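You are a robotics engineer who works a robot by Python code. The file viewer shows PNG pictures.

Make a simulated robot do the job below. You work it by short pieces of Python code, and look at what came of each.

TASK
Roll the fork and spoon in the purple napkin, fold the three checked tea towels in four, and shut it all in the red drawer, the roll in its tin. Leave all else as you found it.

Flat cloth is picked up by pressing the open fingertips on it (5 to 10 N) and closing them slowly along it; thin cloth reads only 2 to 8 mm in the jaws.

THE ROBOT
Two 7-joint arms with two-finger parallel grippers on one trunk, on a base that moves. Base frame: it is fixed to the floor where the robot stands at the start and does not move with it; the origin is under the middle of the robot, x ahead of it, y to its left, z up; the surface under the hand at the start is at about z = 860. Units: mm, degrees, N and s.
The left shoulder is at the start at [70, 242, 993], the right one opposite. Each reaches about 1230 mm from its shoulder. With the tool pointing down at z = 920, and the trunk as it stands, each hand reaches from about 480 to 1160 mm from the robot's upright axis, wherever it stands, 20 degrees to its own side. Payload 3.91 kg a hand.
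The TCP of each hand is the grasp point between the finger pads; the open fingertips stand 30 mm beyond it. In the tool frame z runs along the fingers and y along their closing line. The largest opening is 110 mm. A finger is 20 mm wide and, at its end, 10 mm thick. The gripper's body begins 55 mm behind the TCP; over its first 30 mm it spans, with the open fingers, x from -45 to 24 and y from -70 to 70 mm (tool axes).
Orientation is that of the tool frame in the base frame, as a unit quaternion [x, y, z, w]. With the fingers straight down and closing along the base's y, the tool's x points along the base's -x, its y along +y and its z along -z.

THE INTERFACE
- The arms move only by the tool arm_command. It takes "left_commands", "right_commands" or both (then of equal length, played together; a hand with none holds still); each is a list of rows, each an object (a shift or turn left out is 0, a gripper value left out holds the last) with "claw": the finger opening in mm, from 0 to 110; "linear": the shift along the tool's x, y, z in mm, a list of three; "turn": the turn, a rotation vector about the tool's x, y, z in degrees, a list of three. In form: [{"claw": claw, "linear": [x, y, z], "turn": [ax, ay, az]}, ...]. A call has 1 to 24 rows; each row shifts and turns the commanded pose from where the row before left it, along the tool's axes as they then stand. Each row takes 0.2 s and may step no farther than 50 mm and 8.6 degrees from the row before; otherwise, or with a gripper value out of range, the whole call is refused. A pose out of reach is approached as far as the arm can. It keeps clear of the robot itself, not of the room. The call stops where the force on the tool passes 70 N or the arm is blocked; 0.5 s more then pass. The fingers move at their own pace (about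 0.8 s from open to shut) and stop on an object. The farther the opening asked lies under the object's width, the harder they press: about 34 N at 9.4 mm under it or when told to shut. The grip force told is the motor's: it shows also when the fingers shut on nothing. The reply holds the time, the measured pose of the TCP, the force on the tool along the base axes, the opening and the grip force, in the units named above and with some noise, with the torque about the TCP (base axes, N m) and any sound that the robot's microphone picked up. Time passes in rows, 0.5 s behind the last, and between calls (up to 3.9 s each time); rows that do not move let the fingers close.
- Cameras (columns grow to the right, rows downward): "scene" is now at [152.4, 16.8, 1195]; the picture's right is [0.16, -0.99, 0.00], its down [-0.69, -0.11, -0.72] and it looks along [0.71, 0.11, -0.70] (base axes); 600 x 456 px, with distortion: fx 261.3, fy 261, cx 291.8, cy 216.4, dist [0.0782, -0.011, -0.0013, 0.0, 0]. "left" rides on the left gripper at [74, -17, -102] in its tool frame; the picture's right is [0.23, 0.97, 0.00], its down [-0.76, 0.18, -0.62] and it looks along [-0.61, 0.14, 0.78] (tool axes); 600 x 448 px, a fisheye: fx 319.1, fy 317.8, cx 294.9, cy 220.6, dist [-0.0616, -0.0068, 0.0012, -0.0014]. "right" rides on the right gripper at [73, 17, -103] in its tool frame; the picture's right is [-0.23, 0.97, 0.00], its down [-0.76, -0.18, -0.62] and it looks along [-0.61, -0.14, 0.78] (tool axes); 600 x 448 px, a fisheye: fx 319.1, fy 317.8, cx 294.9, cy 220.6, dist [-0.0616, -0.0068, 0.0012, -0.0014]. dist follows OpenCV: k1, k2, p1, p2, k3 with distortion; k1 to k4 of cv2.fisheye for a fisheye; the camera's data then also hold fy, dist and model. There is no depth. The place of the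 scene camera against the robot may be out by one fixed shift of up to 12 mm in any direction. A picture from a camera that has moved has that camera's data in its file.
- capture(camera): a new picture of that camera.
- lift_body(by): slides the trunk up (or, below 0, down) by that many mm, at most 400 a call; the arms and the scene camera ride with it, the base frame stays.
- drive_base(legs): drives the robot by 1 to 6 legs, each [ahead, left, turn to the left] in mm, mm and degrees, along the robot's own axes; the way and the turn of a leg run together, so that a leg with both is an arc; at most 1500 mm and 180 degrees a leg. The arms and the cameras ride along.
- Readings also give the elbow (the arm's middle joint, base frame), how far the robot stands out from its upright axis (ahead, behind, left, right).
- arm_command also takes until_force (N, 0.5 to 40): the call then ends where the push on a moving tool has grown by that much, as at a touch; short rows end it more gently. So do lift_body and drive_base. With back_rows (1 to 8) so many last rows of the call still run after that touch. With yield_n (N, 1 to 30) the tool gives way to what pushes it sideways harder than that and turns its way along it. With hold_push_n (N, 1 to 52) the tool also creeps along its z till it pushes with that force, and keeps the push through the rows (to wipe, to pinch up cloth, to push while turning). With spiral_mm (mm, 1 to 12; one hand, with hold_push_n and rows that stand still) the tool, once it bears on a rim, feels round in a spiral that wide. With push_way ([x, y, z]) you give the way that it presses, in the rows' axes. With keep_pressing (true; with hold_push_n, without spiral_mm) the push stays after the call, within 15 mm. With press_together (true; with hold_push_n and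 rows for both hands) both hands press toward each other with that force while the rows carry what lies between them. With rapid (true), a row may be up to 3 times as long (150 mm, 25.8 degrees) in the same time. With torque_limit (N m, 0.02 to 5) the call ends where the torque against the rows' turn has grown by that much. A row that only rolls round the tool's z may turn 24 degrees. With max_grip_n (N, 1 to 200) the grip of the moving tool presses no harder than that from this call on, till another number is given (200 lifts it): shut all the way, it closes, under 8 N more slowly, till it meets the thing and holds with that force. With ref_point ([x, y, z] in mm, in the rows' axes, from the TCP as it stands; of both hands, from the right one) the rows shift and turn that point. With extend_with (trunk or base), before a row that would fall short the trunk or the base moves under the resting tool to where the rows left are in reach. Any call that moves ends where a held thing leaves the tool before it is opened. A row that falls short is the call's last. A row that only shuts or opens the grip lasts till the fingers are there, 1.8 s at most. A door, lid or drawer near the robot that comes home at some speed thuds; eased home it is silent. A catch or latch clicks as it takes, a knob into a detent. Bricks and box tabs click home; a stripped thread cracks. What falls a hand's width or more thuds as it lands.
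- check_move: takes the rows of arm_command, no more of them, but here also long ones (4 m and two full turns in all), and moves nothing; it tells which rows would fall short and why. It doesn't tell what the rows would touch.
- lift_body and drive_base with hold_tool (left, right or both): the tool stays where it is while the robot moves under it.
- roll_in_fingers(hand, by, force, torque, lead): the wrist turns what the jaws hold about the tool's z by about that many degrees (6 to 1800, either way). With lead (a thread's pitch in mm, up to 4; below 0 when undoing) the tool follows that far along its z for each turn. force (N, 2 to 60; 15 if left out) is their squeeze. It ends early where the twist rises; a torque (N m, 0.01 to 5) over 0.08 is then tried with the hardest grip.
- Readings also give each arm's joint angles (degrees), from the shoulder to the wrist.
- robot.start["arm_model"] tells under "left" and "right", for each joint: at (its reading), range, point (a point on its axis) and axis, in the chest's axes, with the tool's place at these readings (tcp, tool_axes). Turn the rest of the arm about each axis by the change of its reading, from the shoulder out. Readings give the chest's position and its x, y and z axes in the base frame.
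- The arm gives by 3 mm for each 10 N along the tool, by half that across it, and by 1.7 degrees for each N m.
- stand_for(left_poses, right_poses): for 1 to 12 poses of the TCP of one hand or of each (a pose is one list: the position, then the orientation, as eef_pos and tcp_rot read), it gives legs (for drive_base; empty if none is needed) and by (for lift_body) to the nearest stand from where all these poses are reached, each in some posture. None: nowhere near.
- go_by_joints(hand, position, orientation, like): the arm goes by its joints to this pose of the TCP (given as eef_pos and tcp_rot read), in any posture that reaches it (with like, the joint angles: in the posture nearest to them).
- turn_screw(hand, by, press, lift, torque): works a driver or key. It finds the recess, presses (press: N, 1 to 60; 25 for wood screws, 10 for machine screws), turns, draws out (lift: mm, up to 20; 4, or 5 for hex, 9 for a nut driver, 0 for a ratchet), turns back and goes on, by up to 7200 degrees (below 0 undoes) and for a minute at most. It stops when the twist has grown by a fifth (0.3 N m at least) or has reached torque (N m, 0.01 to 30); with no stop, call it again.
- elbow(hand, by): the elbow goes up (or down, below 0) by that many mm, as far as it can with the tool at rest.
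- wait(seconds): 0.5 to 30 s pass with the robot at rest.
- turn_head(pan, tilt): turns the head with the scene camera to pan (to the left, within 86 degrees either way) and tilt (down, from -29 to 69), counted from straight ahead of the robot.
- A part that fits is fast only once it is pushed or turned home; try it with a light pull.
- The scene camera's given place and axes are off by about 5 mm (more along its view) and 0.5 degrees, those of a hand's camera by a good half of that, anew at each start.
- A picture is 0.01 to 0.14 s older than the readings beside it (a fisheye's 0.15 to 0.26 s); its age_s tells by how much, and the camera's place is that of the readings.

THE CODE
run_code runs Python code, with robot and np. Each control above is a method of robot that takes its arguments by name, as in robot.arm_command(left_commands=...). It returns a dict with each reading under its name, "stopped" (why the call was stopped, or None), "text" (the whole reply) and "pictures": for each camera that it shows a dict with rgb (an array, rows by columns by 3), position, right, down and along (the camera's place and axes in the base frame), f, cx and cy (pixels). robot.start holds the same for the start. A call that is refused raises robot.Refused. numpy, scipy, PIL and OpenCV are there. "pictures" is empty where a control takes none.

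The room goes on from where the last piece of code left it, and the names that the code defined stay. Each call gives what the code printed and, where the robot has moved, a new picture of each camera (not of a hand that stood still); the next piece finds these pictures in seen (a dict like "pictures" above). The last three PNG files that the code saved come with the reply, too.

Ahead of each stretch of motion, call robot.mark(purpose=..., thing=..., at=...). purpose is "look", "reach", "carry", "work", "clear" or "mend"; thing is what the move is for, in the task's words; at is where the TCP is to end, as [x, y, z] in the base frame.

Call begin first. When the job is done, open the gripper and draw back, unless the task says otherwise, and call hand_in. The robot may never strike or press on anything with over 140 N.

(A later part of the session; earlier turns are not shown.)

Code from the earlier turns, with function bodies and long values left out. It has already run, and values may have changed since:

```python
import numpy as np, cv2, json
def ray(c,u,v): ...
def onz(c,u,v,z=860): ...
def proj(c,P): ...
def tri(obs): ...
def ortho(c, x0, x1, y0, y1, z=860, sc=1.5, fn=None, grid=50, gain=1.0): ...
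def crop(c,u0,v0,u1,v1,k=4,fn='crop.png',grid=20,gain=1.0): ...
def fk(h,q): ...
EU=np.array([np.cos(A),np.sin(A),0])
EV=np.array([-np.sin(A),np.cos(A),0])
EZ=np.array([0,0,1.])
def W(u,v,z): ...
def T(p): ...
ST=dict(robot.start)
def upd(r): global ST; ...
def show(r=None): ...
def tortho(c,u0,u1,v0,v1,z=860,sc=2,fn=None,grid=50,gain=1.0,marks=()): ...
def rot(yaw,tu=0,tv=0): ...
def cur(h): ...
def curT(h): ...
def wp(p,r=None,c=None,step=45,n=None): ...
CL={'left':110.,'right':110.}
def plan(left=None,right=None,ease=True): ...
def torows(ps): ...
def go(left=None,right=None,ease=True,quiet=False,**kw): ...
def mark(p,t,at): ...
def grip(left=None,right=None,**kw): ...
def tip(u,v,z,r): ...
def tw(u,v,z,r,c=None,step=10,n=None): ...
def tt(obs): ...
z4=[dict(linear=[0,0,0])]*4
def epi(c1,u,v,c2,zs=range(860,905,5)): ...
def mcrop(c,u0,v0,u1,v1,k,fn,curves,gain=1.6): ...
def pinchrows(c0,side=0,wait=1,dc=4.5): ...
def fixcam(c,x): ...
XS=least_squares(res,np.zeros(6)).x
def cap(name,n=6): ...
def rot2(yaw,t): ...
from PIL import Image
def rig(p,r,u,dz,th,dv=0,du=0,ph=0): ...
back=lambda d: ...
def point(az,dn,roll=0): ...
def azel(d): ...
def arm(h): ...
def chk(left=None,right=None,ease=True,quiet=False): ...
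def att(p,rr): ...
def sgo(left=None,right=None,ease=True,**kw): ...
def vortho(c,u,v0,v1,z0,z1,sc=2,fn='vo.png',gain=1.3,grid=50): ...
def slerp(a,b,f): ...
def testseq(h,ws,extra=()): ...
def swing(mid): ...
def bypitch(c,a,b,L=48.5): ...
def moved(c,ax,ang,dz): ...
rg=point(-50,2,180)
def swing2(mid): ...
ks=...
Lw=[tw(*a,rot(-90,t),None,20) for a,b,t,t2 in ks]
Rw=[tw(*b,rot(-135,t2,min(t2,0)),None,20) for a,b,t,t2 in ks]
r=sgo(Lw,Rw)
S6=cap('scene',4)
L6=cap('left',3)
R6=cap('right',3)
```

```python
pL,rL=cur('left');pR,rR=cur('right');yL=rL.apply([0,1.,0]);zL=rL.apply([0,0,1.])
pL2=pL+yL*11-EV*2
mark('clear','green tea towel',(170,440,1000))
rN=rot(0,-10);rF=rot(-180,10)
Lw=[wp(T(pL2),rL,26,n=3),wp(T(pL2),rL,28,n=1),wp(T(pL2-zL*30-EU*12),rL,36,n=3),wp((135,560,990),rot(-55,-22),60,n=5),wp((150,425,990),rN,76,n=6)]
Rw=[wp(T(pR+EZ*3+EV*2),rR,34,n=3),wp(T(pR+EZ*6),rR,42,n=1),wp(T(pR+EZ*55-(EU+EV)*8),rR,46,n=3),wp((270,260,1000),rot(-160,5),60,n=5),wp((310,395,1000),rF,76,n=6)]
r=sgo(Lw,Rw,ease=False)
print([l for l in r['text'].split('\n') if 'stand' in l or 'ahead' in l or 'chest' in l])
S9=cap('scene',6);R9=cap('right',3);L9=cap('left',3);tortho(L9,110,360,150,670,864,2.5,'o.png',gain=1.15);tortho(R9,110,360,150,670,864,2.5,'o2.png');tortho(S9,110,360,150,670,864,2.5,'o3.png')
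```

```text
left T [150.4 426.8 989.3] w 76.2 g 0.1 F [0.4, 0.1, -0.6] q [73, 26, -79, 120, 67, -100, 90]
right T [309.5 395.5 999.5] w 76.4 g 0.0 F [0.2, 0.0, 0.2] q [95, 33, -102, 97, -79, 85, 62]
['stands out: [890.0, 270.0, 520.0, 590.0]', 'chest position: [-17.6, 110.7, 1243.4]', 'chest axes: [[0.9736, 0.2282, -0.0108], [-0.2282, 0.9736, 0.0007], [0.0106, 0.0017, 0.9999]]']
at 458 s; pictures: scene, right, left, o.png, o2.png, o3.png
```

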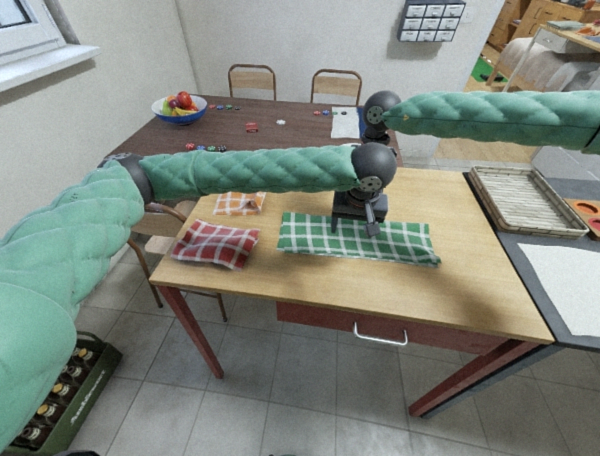

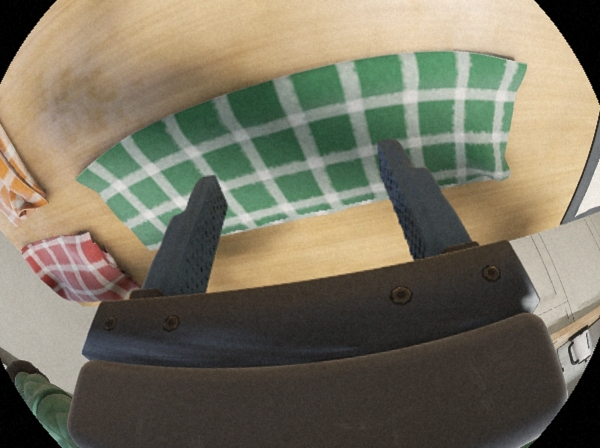

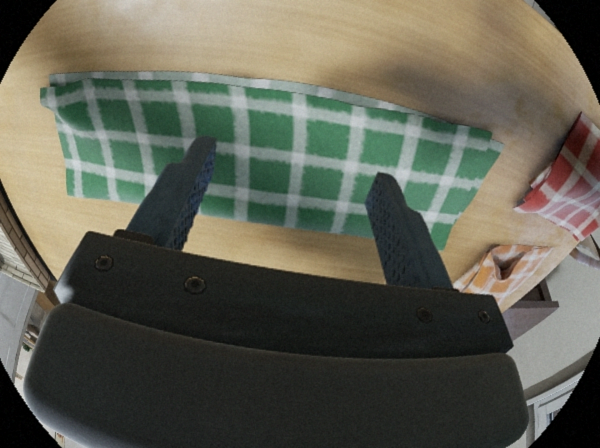

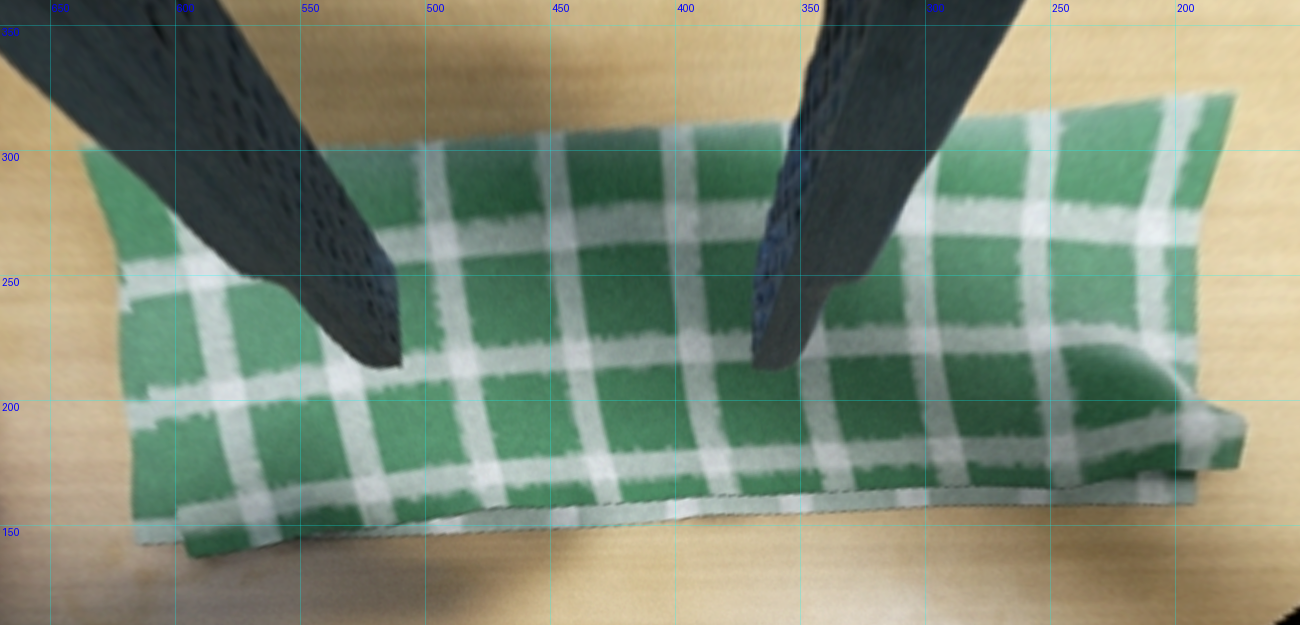

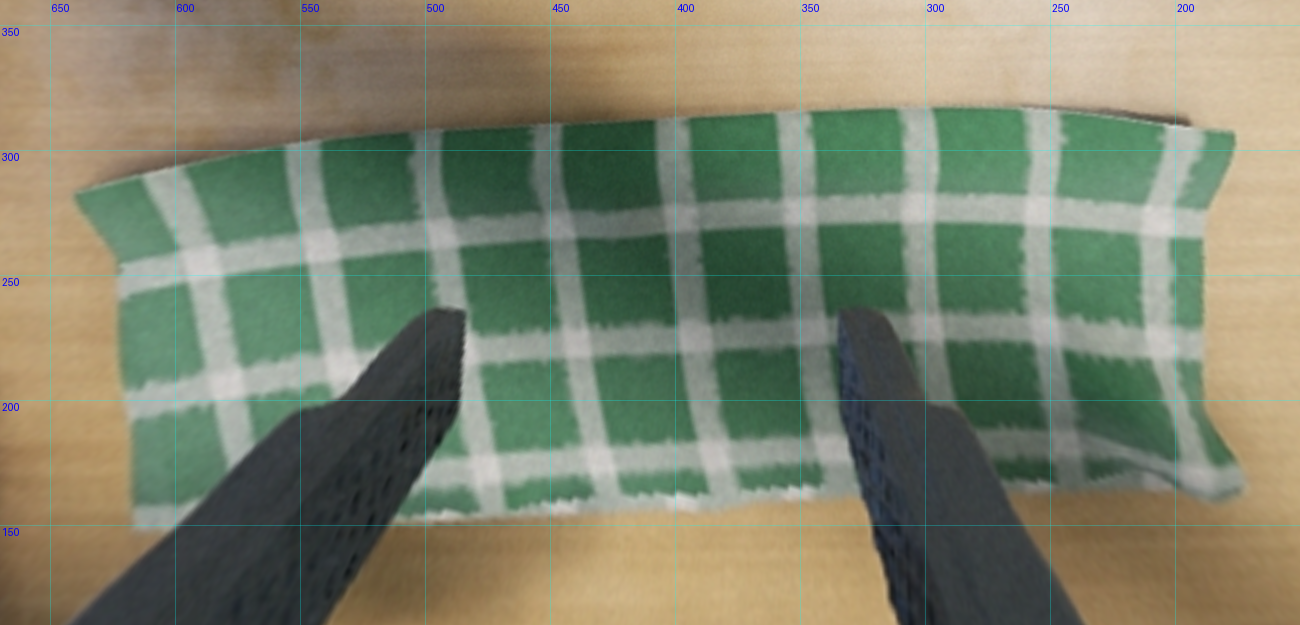

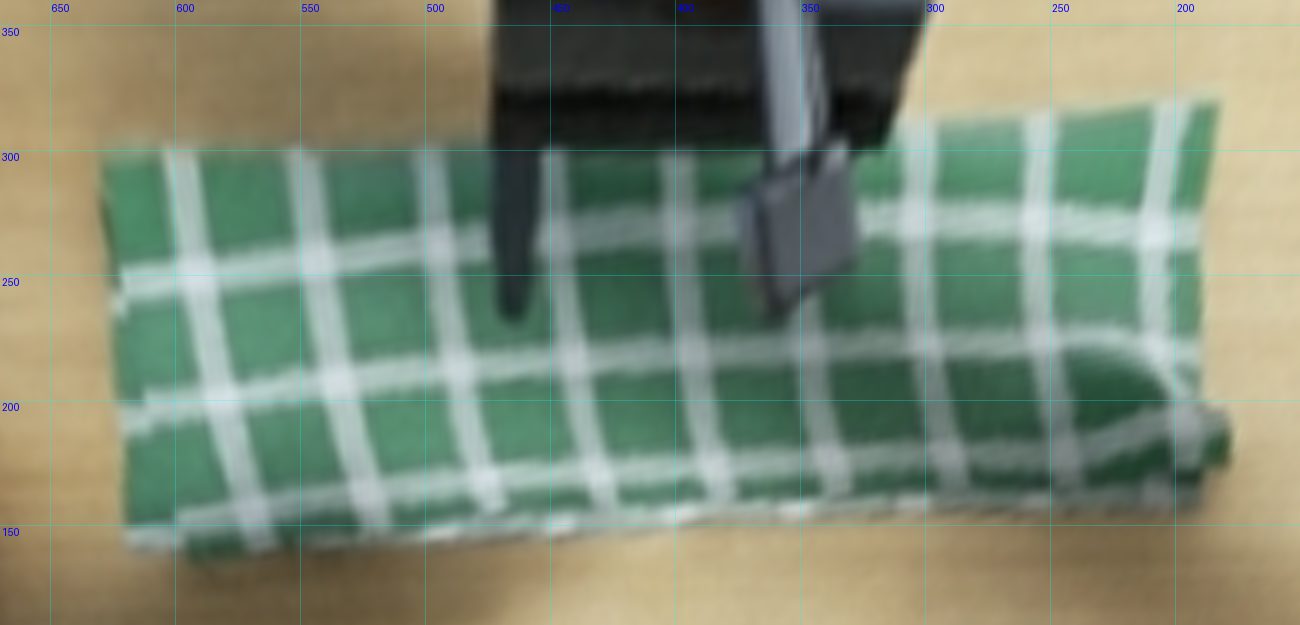

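```python
import inspect
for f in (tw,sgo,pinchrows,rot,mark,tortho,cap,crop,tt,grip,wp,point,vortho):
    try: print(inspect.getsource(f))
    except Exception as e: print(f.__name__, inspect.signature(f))
print(z4, CL)
print(curT('left'),curT('right'))
c=cap('scene',1)
print(type(c))
```

```text
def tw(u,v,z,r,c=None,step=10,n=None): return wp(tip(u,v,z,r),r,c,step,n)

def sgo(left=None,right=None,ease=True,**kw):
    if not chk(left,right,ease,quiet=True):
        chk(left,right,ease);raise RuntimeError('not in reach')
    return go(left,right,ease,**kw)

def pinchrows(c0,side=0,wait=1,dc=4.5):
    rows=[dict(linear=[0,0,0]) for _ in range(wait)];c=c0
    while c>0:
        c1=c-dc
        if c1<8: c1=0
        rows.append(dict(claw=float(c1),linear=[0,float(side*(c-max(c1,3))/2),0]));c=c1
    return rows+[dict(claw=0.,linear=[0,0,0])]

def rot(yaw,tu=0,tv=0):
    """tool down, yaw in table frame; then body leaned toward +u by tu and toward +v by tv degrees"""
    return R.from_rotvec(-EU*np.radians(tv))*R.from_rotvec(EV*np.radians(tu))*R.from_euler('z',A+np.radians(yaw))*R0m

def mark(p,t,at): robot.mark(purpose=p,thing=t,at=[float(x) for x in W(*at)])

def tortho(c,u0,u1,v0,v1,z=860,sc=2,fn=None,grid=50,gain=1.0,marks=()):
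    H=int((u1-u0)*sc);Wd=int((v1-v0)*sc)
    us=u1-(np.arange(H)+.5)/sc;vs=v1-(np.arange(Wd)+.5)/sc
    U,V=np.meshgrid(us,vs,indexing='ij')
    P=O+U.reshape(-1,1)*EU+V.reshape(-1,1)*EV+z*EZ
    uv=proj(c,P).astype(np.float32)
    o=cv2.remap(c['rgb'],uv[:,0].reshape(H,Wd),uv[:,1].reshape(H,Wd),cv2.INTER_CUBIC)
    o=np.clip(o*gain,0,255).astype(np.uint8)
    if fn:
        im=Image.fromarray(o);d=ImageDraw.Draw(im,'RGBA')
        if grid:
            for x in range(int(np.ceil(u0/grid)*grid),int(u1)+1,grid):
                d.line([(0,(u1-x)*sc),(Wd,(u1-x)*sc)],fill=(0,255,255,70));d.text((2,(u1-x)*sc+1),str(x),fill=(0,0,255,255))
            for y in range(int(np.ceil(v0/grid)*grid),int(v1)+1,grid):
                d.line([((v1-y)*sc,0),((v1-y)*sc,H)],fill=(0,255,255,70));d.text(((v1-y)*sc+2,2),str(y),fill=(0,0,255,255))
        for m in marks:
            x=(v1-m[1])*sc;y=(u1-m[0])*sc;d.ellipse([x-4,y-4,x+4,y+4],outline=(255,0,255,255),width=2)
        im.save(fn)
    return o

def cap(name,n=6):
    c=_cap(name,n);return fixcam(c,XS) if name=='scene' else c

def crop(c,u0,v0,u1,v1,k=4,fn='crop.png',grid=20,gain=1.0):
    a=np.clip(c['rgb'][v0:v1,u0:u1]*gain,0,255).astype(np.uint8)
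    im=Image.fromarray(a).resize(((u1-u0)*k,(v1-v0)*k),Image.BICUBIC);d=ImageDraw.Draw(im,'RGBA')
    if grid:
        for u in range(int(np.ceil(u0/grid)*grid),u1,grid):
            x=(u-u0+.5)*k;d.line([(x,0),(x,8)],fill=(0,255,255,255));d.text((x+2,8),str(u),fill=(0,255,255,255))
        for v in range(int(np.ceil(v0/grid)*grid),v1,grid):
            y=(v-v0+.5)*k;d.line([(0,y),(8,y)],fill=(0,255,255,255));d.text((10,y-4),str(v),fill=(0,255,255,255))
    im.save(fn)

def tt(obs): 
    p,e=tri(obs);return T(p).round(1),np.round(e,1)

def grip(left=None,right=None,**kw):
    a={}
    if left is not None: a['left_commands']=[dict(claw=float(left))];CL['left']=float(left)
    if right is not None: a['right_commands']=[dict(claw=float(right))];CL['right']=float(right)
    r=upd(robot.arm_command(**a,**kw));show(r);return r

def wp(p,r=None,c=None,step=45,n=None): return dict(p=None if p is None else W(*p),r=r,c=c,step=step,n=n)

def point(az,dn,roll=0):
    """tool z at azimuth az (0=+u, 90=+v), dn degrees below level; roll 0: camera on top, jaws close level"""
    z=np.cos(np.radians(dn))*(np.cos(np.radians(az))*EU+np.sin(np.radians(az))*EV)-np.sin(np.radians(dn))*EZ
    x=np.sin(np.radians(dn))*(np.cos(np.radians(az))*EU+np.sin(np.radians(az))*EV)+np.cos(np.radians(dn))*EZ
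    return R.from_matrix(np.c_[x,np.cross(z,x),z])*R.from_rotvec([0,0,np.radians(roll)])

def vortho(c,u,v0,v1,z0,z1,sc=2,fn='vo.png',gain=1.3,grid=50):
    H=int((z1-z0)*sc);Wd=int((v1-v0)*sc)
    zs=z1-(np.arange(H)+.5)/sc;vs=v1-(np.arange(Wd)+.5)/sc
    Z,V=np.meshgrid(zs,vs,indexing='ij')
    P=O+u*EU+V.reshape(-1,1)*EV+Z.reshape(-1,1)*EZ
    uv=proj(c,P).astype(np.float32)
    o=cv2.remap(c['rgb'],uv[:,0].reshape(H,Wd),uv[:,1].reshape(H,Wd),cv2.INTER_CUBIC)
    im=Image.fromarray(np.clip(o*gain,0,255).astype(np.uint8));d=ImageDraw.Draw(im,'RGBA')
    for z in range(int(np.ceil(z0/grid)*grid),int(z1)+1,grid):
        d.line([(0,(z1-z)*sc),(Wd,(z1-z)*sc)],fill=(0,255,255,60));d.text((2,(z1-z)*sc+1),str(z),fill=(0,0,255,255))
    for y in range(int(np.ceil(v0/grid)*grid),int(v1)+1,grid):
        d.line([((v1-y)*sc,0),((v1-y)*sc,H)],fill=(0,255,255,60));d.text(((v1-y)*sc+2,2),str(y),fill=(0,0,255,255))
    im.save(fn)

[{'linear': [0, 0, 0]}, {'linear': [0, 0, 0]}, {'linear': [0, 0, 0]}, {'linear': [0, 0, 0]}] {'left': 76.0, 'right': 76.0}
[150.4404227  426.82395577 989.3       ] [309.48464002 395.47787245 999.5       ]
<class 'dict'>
at 458 s; pictures: none, as the robot has not moved
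```

```python
c=cap('scene',6)
Image.fromarray(c['rgb']).resize((1200,912),Image.BICUBIC).save('s.png')
tortho(c,-50,650,0,950,sc=1.2,fn='o.png')
cl=cap('left',3);cr=cap('right',3)
Image.fromarray(np.hstack([cl['rgb'],cr['rgb']])).save('h.png')
```

```text
at 458 s; pictures: s.png, o.png, h.png
```

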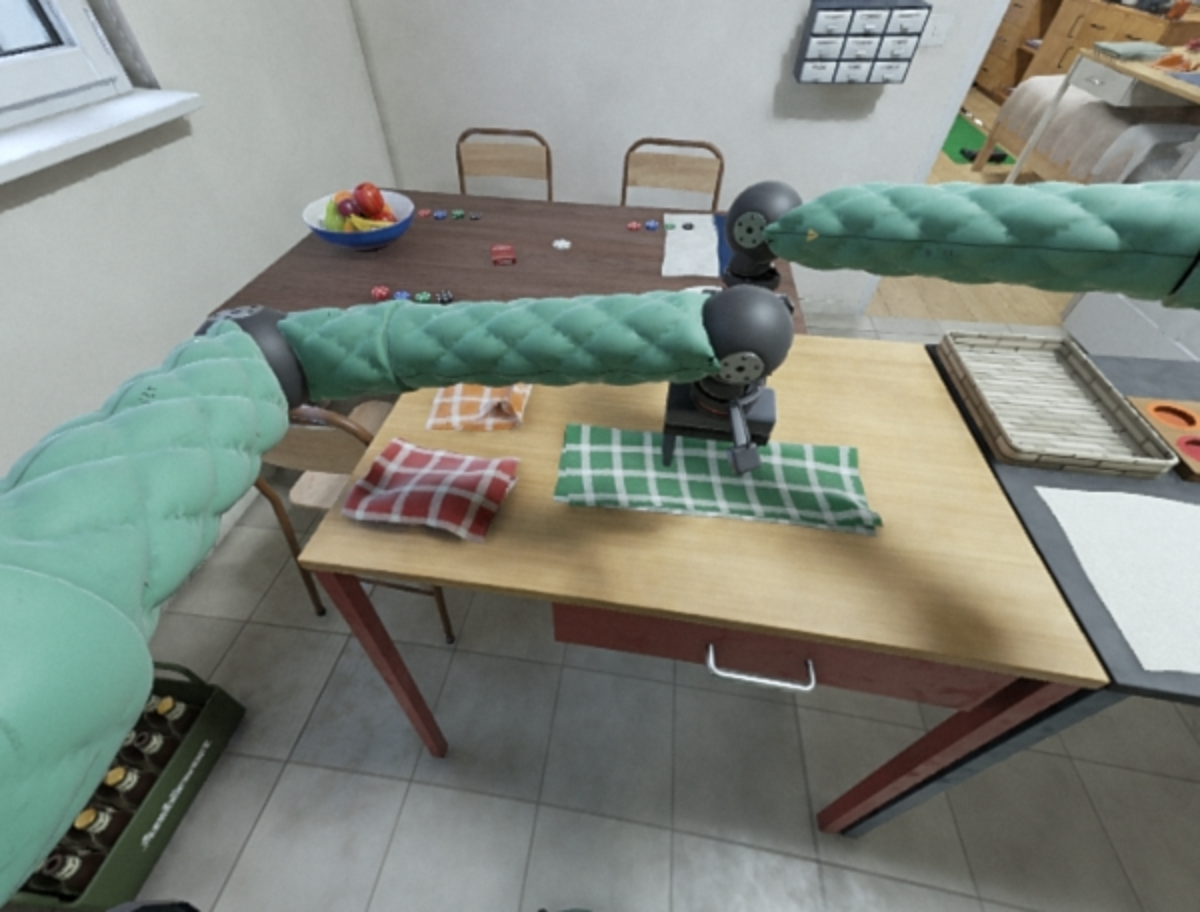

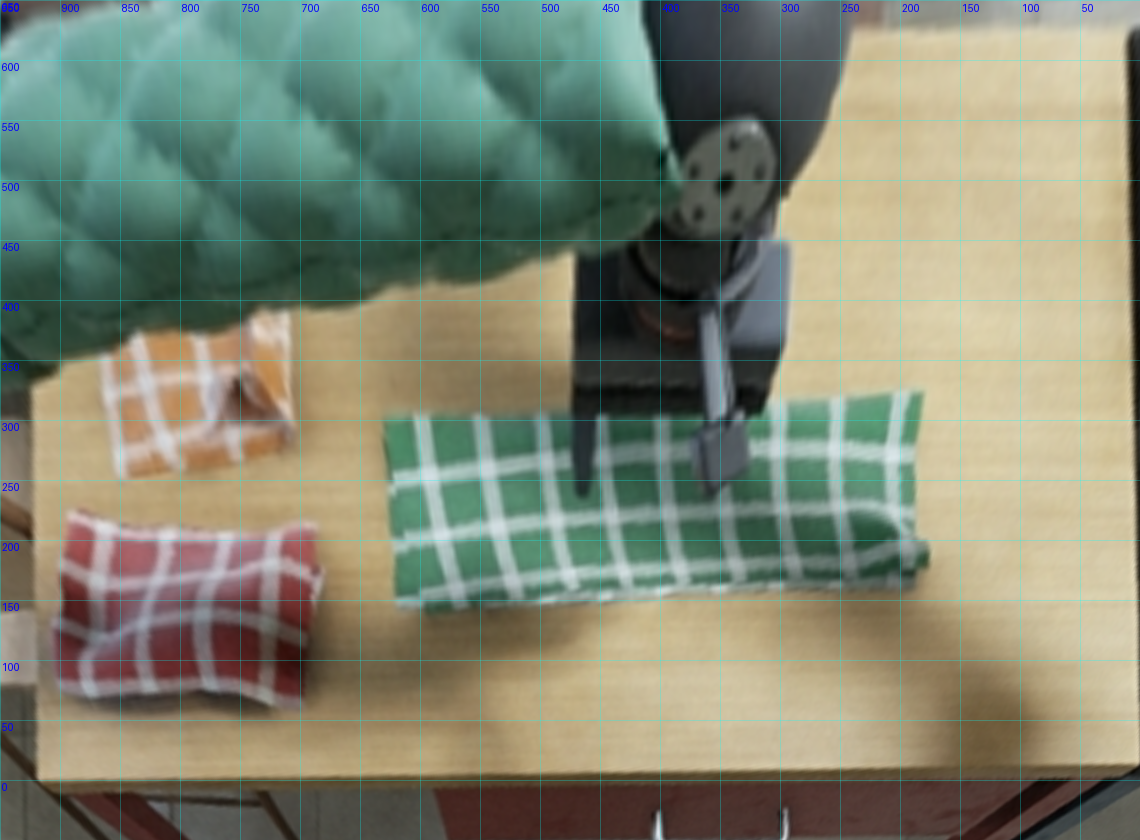

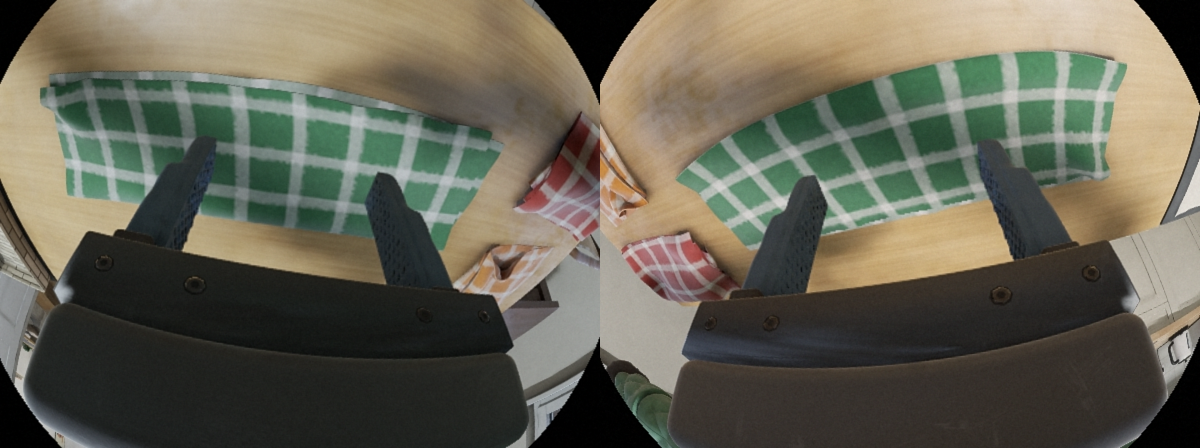

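```python
tortho(cl,110,360,150,670,z=863,sc=2.2,fn='a.png',gain=1.2,marks=[(183,400),(283,404)])
tortho(cr,110,360,150,670,z=863,sc=2.2,fn='b.png',gain=1.2,marks=[(183,400),(283,404)])
def layw(u,v0,sg,yaw,tu,zb=860,lean=25):
    P=[(0,1050,0),(55,985,8),(120,930,16),(180,897,22),(220,879,lean)]
    return [tw(u,v0+sg*s,z-860+zb,rot(yaw,tu,sg*min(l,lean)),step=22) for s,z,l in P]
for sg in (1,-1):
    L=[tw(183,400,865,rN,step=25),tw(183,400,1105,rN,step=25)]+layw(183,400,sg,0,-10)
    Rr=[tw(283,404,865,rF,step=25),tw(283,404,1105,rF,step=25)]+layw(283,404,sg,-180,10)
    chk(L,Rr)
```

```text
37 rows; every row is in reach
37 rows; every row is in reach
at 458 s; pictures: scene, a.png, b.png
```

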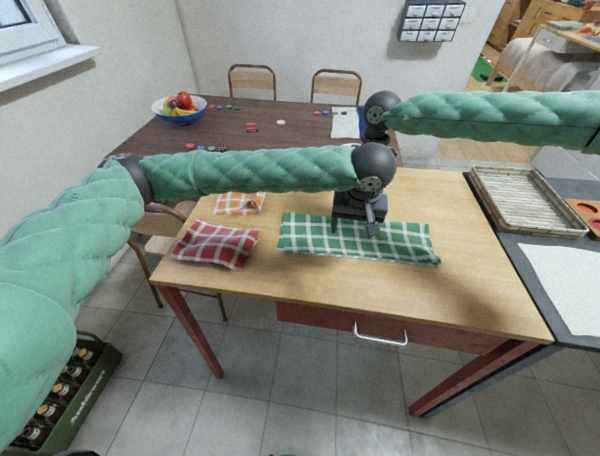

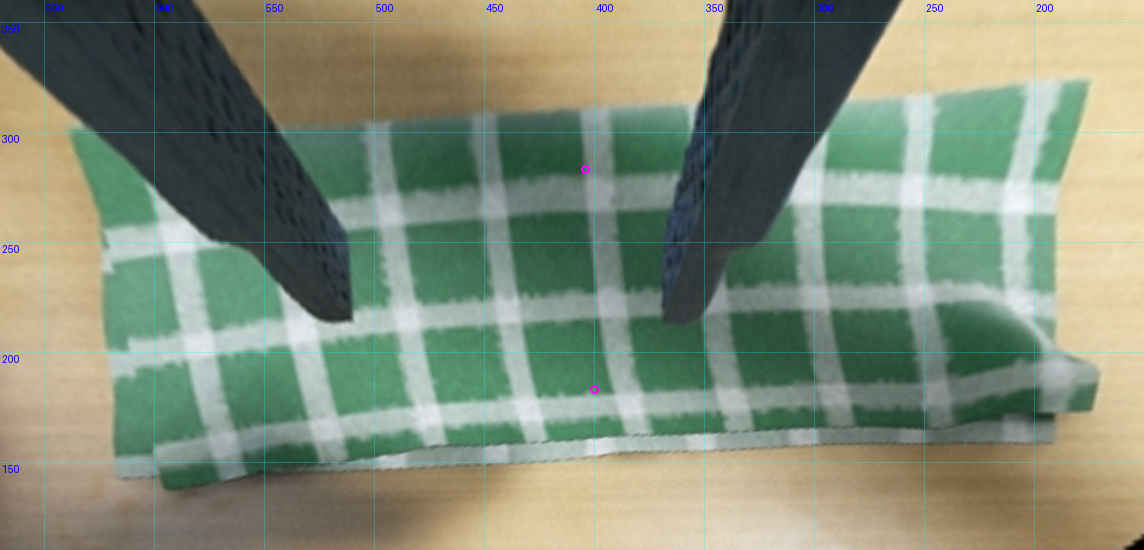

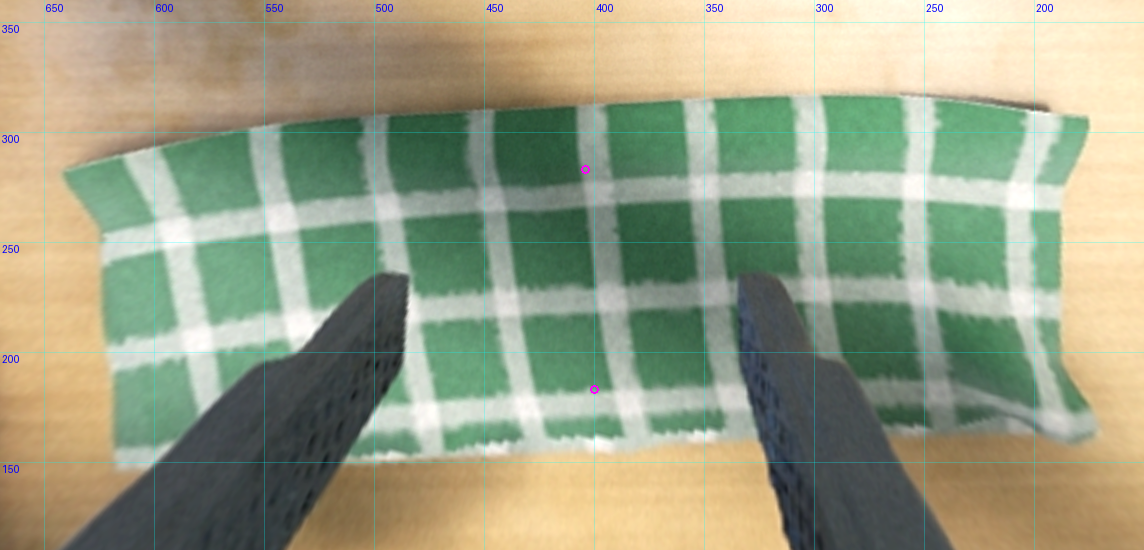

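```python
mark('reach','green checked tea towel',(185,398,895))
r=sgo([tw(185,398,885,rN,step=25),tw(185,398,866,rN,step=8)],[tw(283,405,885,rF,step=25),tw(283,405,866,rF,step=8)])
if not r['stopped']:
    mark('work','green checked tea towel',(185,398,892))
    rows=z4[:3]+pinchrows(76,0,0,6)
    r=upd(robot.arm_command(left_commands=rows,right_commands=rows,hold_push_n=8));show(r);CL['left']=CL['right']=0.
```

```text
left T [179.8 397.8 895.7] w 76.2 g 0.1 F [0.5, 0.2, -0.6] q [69, 23, -85, 113, 60, -94, 87]
right T [288.4 404.6 896. ] w 76.4 g 0.1 F [0.0, 0.1, 0.2] q [89, 32, -105, 98, -84, 79, 65]
left T [180.5 397.8 895.4] w 7.4 g 17.2 F [1.0, 0.8, 8.4] q [68, 23, -84, 112, 60, -94, 87]
right T [287.9 405.2 893.3] w 3.6 g 8.1 F [-0.8, -2.2, 8.5] q [88, 32, -105, 97, -85, 79, 64]
at 476 s; pictures: scene, right, left
```

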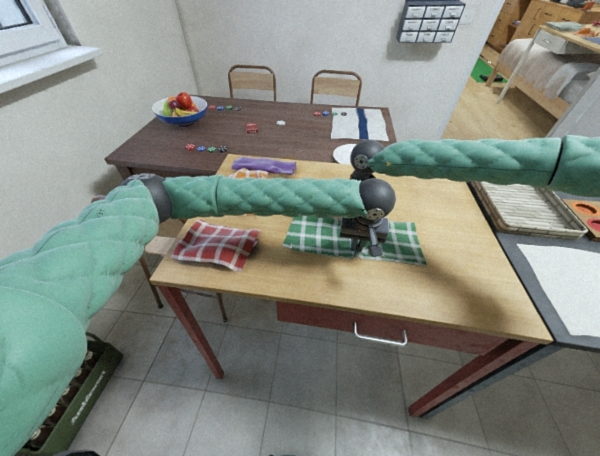

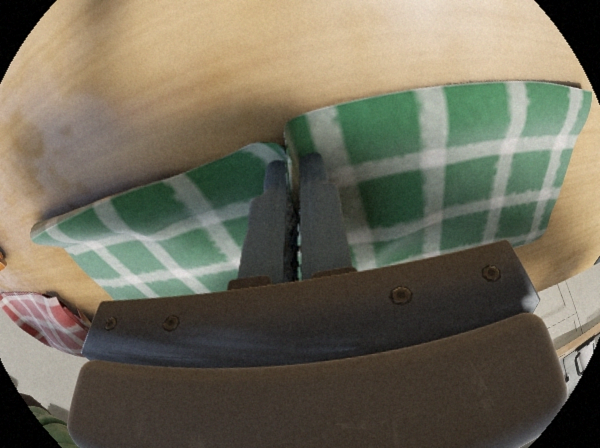

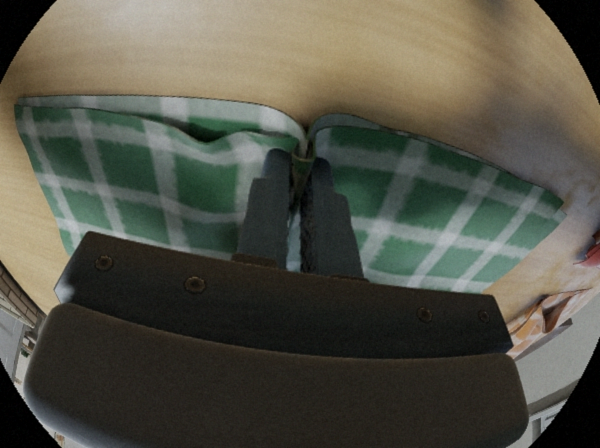

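```python
mark('work','green checked tea towel',(185,380,1125))
r=sgo([tw(185,398,900,rN,step=12),tw(185,385,1095,rN,step=25)],[tw(283,405,900,rF,step=12),tw(284,387,1095,rF,step=25)])
c=cap('scene',3);crop(c,270,100,450,290,5,'c.png',gain=1.2)
```

```text
left T [ 179.4  382.9 1121.1] w 4.6 g 7.2 F [2.1, 0.8, -0.8] q [87, 21, -79, 114, 81, -101, 91]
right T [ 288.7  387.5 1120.8] w 3.6 g 7.8 F [-2.0, -0.3, 0.0] q [101, 35, -97, 100, -72, 92, 65]
at 481 s; pictures: scene, right, left, c.png
```

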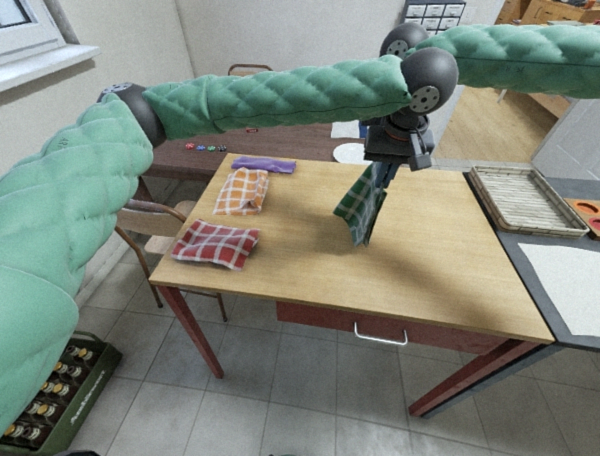

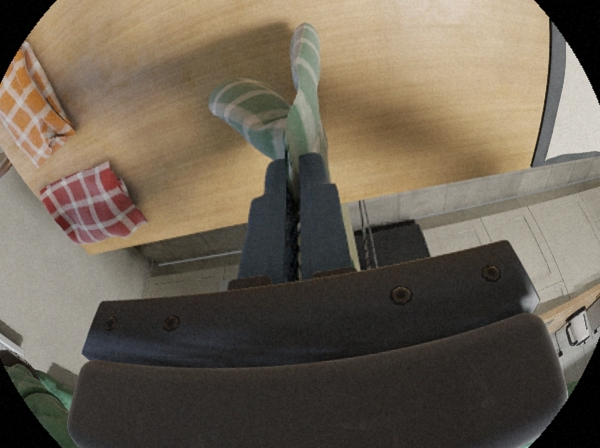

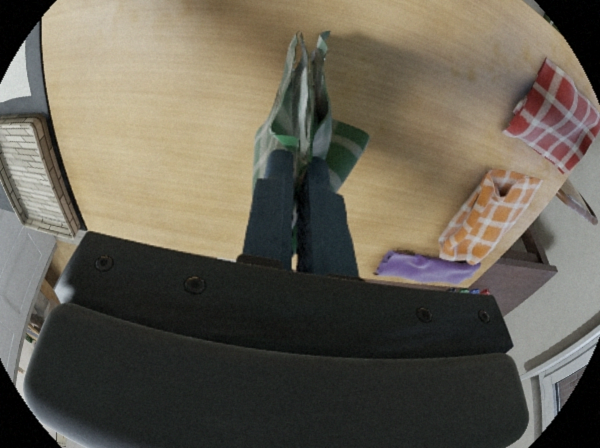

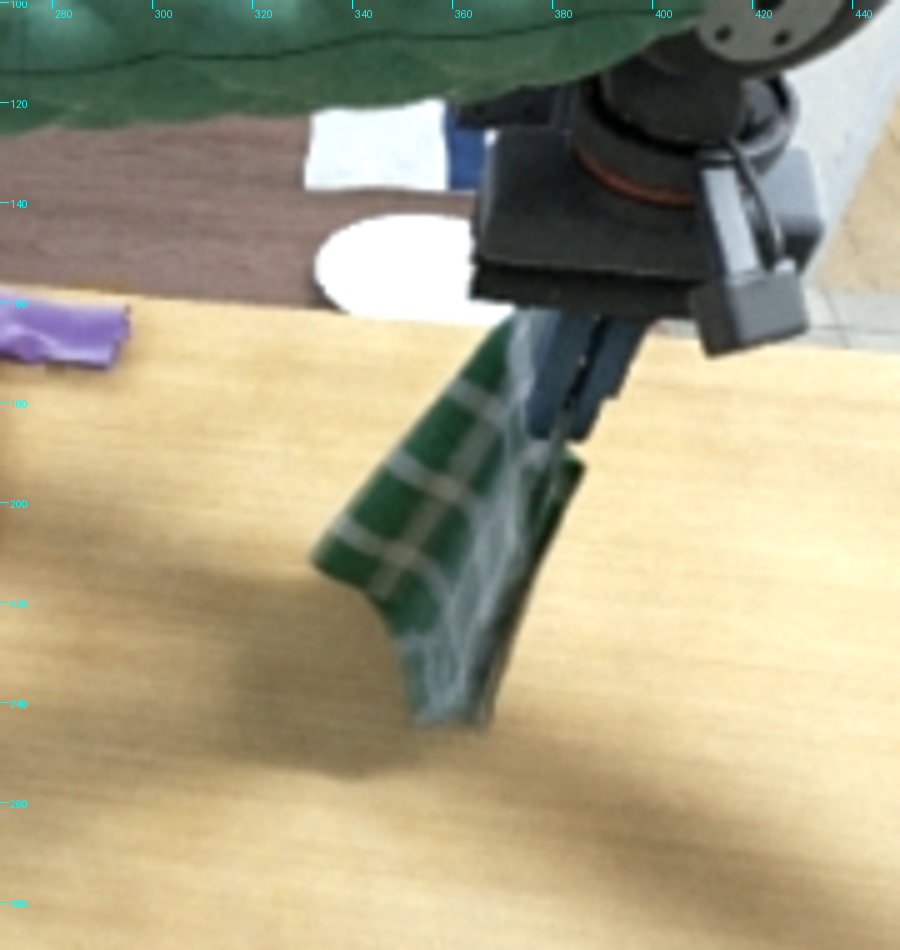

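```python
crA=cap('right',6);crop(crA,280,150,520,300,5,'c.png',gain=1.5)
print(T(crA['position']))
scA=cap('scene',6)
```

```text
[ 379.14737715  370.6133786  1208.5       ]
at 482 s; pictures: c.png
```

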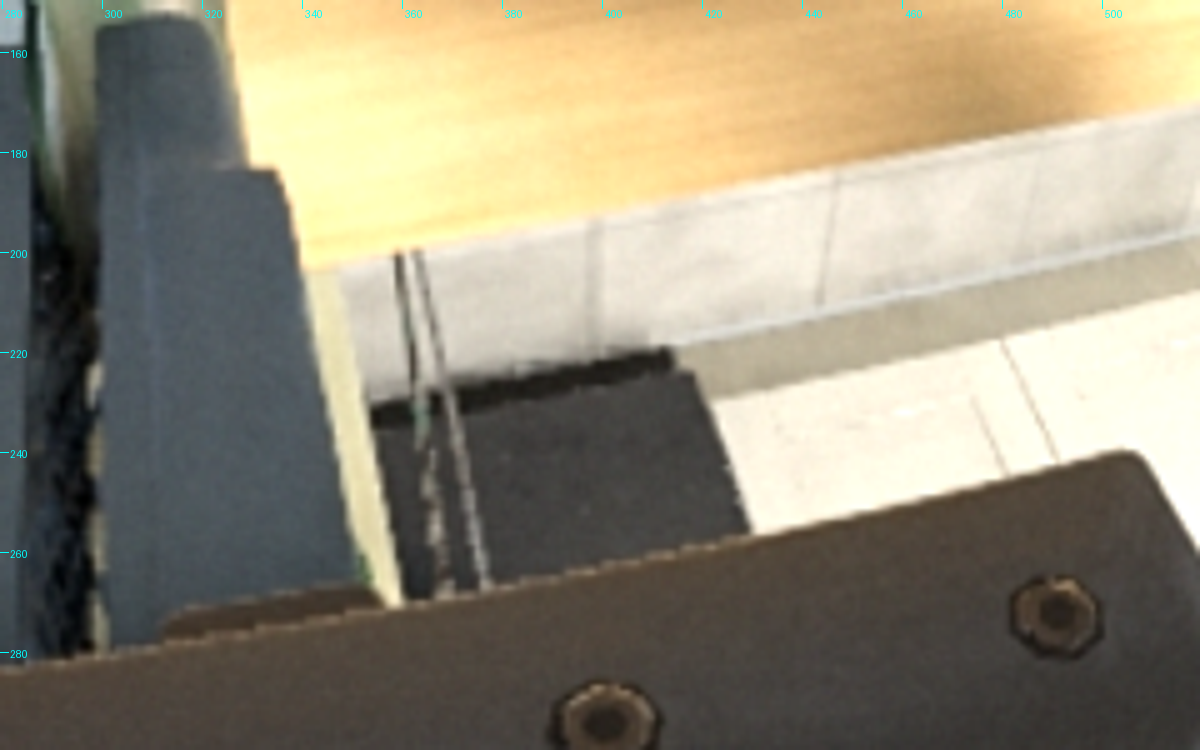

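```python
mark('work','green checked tea towel',(185,160,905))
r=sgo(layw(185,392,-1,0,-10),layw(284,394,-1,-180,10))
c=cap('scene',3);crop(c,330,170,490,290,6,'c.png',gain=1.2)
```

```text
left T [179.  159.3 906.2] w 4.6 g 7.0 F [2.8, 0.9, -0.3] q [85, -12, -102, 81, 78, -103, 91]
right T [289.5 160.7 905.7] w 3.4 g 7.4 F [-2.4, -0.6, 0.8] q [82, 58, -96, 98, -70, 71, 32]
at 487 s; pictures: scene, right, left, c.png
```

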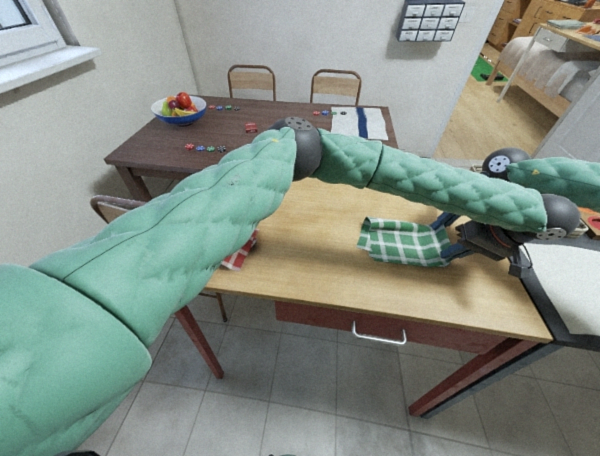

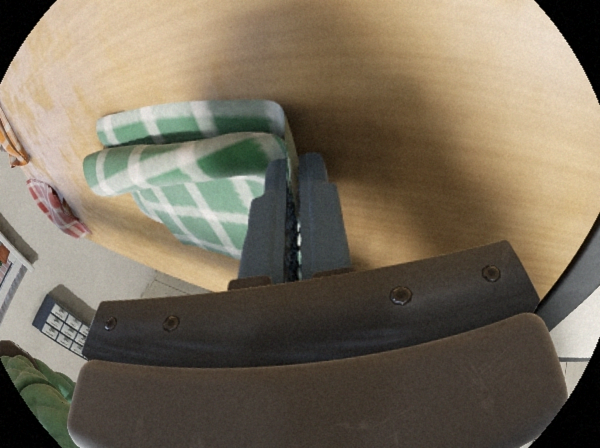

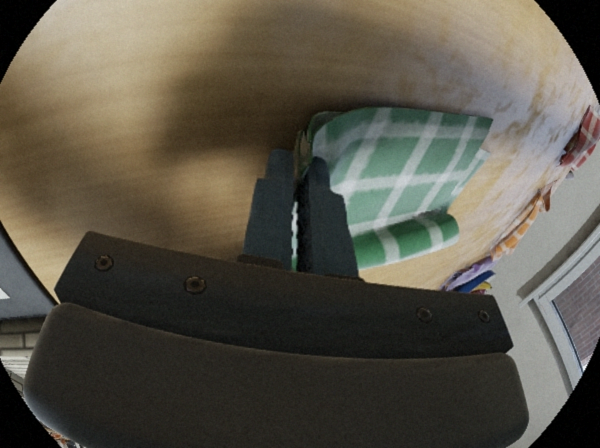

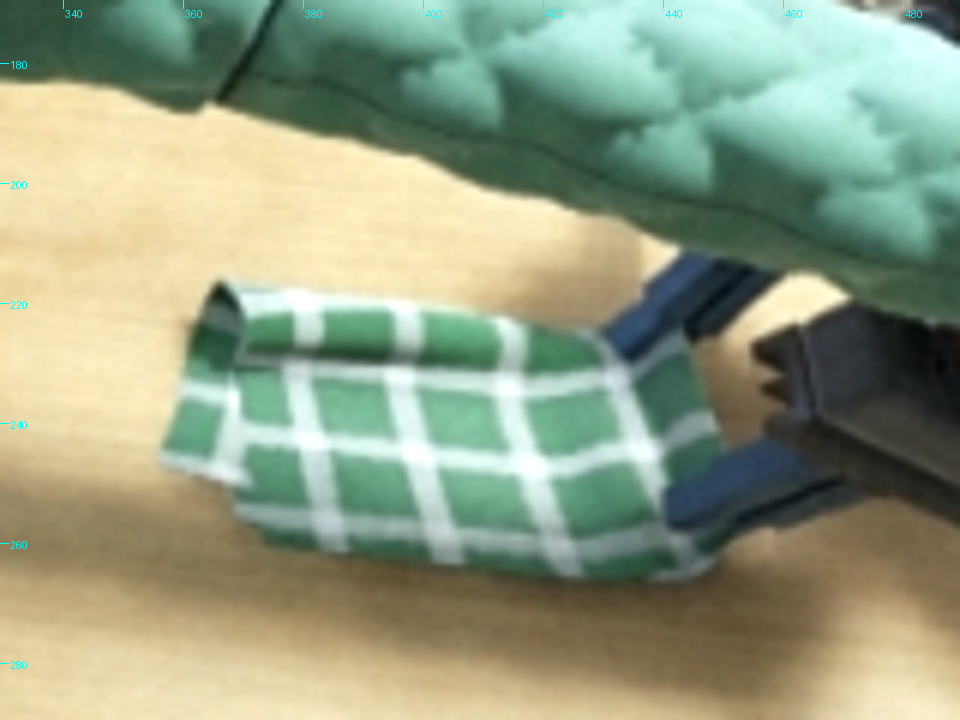

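```python
crB=cap('right',6);clB=cap('left',6);scB=cap('scene',6)
crop(crB,60,80,340,280,4,'a.png',gain=1.3);crop(clB,280,80,520,290,4,'b.png',gain=1.4)
tortho(scB,120,380,130,450,z=868,sc=3,fn='o.png')
print(T(crB['position']),T(clB['position']))
```

```text
[380.05379731 109.09684298 978.2       ] [ 88.96947354 106.49752475 979.3       ]
at 487 s; pictures: a.png, b.png, o.png
```

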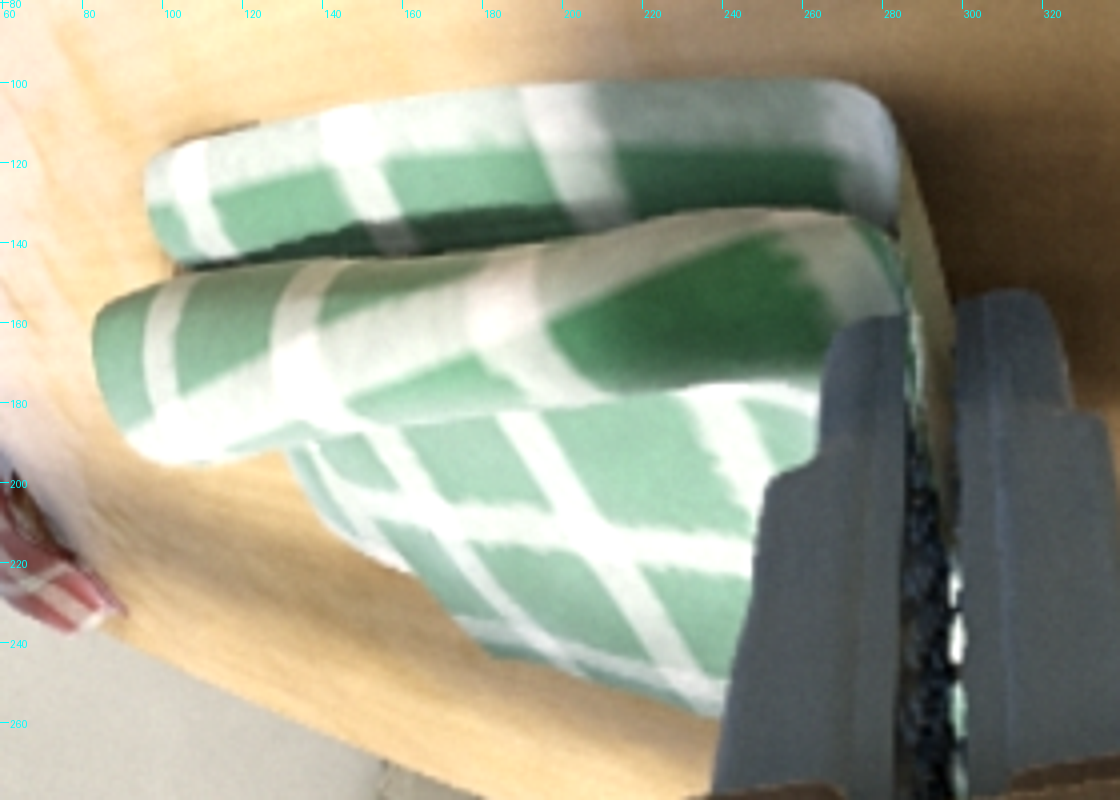

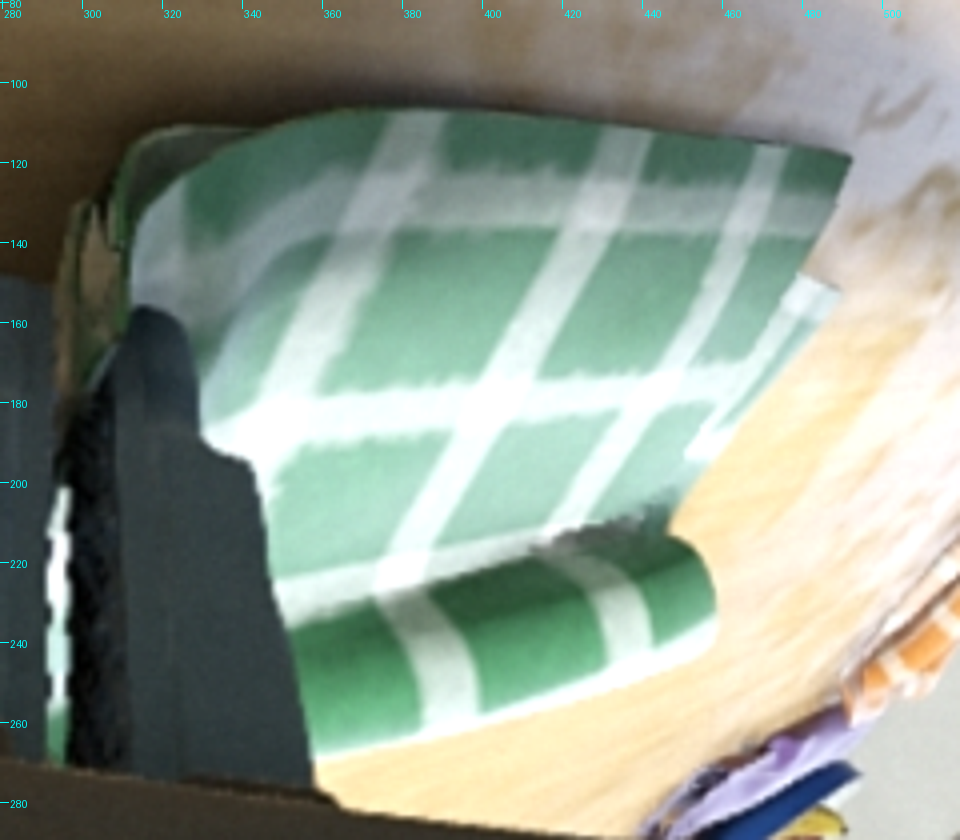

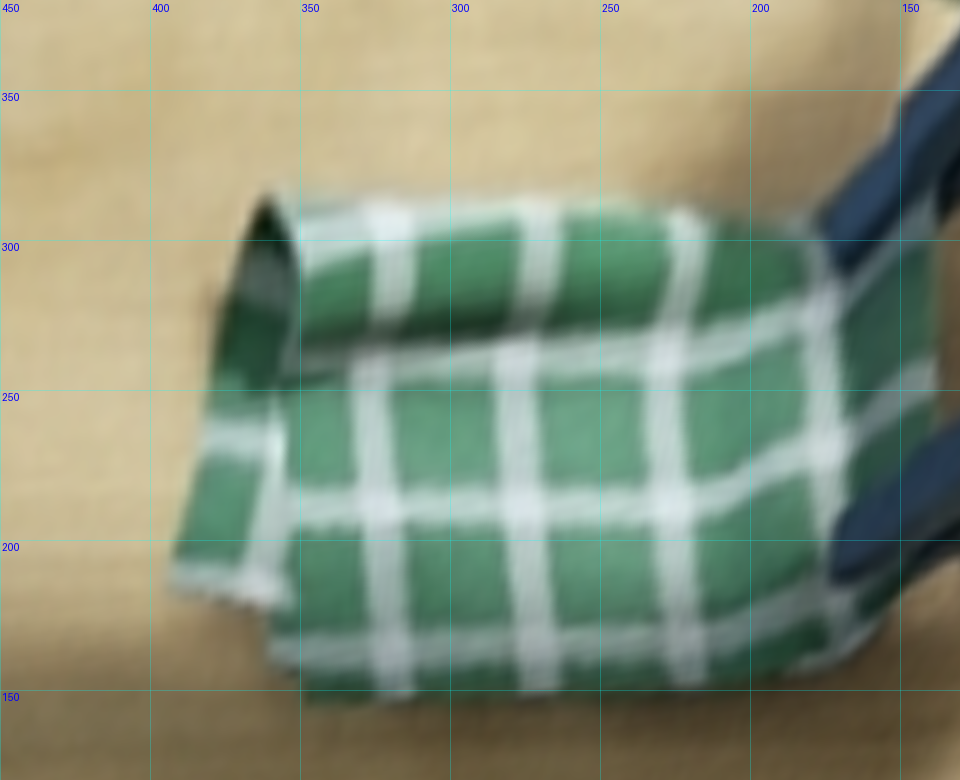

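```python
s0=robot.start['pictures']['scene']
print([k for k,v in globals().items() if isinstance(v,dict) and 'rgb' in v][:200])
print(T(s0['position']),T(scB['position']))
Image.fromarray(s0['rgb']).resize((1200,912),Image.BICUBIC).save('s.png')
crop(scB,260,280,520,400,5,'c.png',gain=1.3)
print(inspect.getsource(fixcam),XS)
```

```text
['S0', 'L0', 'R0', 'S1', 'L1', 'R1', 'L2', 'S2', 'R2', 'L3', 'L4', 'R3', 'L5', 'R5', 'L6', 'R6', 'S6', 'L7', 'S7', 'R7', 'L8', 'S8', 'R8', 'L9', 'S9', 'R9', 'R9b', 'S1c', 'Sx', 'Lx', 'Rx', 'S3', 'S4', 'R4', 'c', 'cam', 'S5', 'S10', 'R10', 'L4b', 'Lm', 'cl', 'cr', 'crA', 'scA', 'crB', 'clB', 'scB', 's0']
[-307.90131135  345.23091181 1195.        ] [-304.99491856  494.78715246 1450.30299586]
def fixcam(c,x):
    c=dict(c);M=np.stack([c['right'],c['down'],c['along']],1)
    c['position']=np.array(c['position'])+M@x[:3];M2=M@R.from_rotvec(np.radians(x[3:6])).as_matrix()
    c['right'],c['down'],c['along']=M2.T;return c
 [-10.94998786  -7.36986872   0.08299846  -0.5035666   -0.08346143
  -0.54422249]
at 487 s; pictures: s.png, c.png
```

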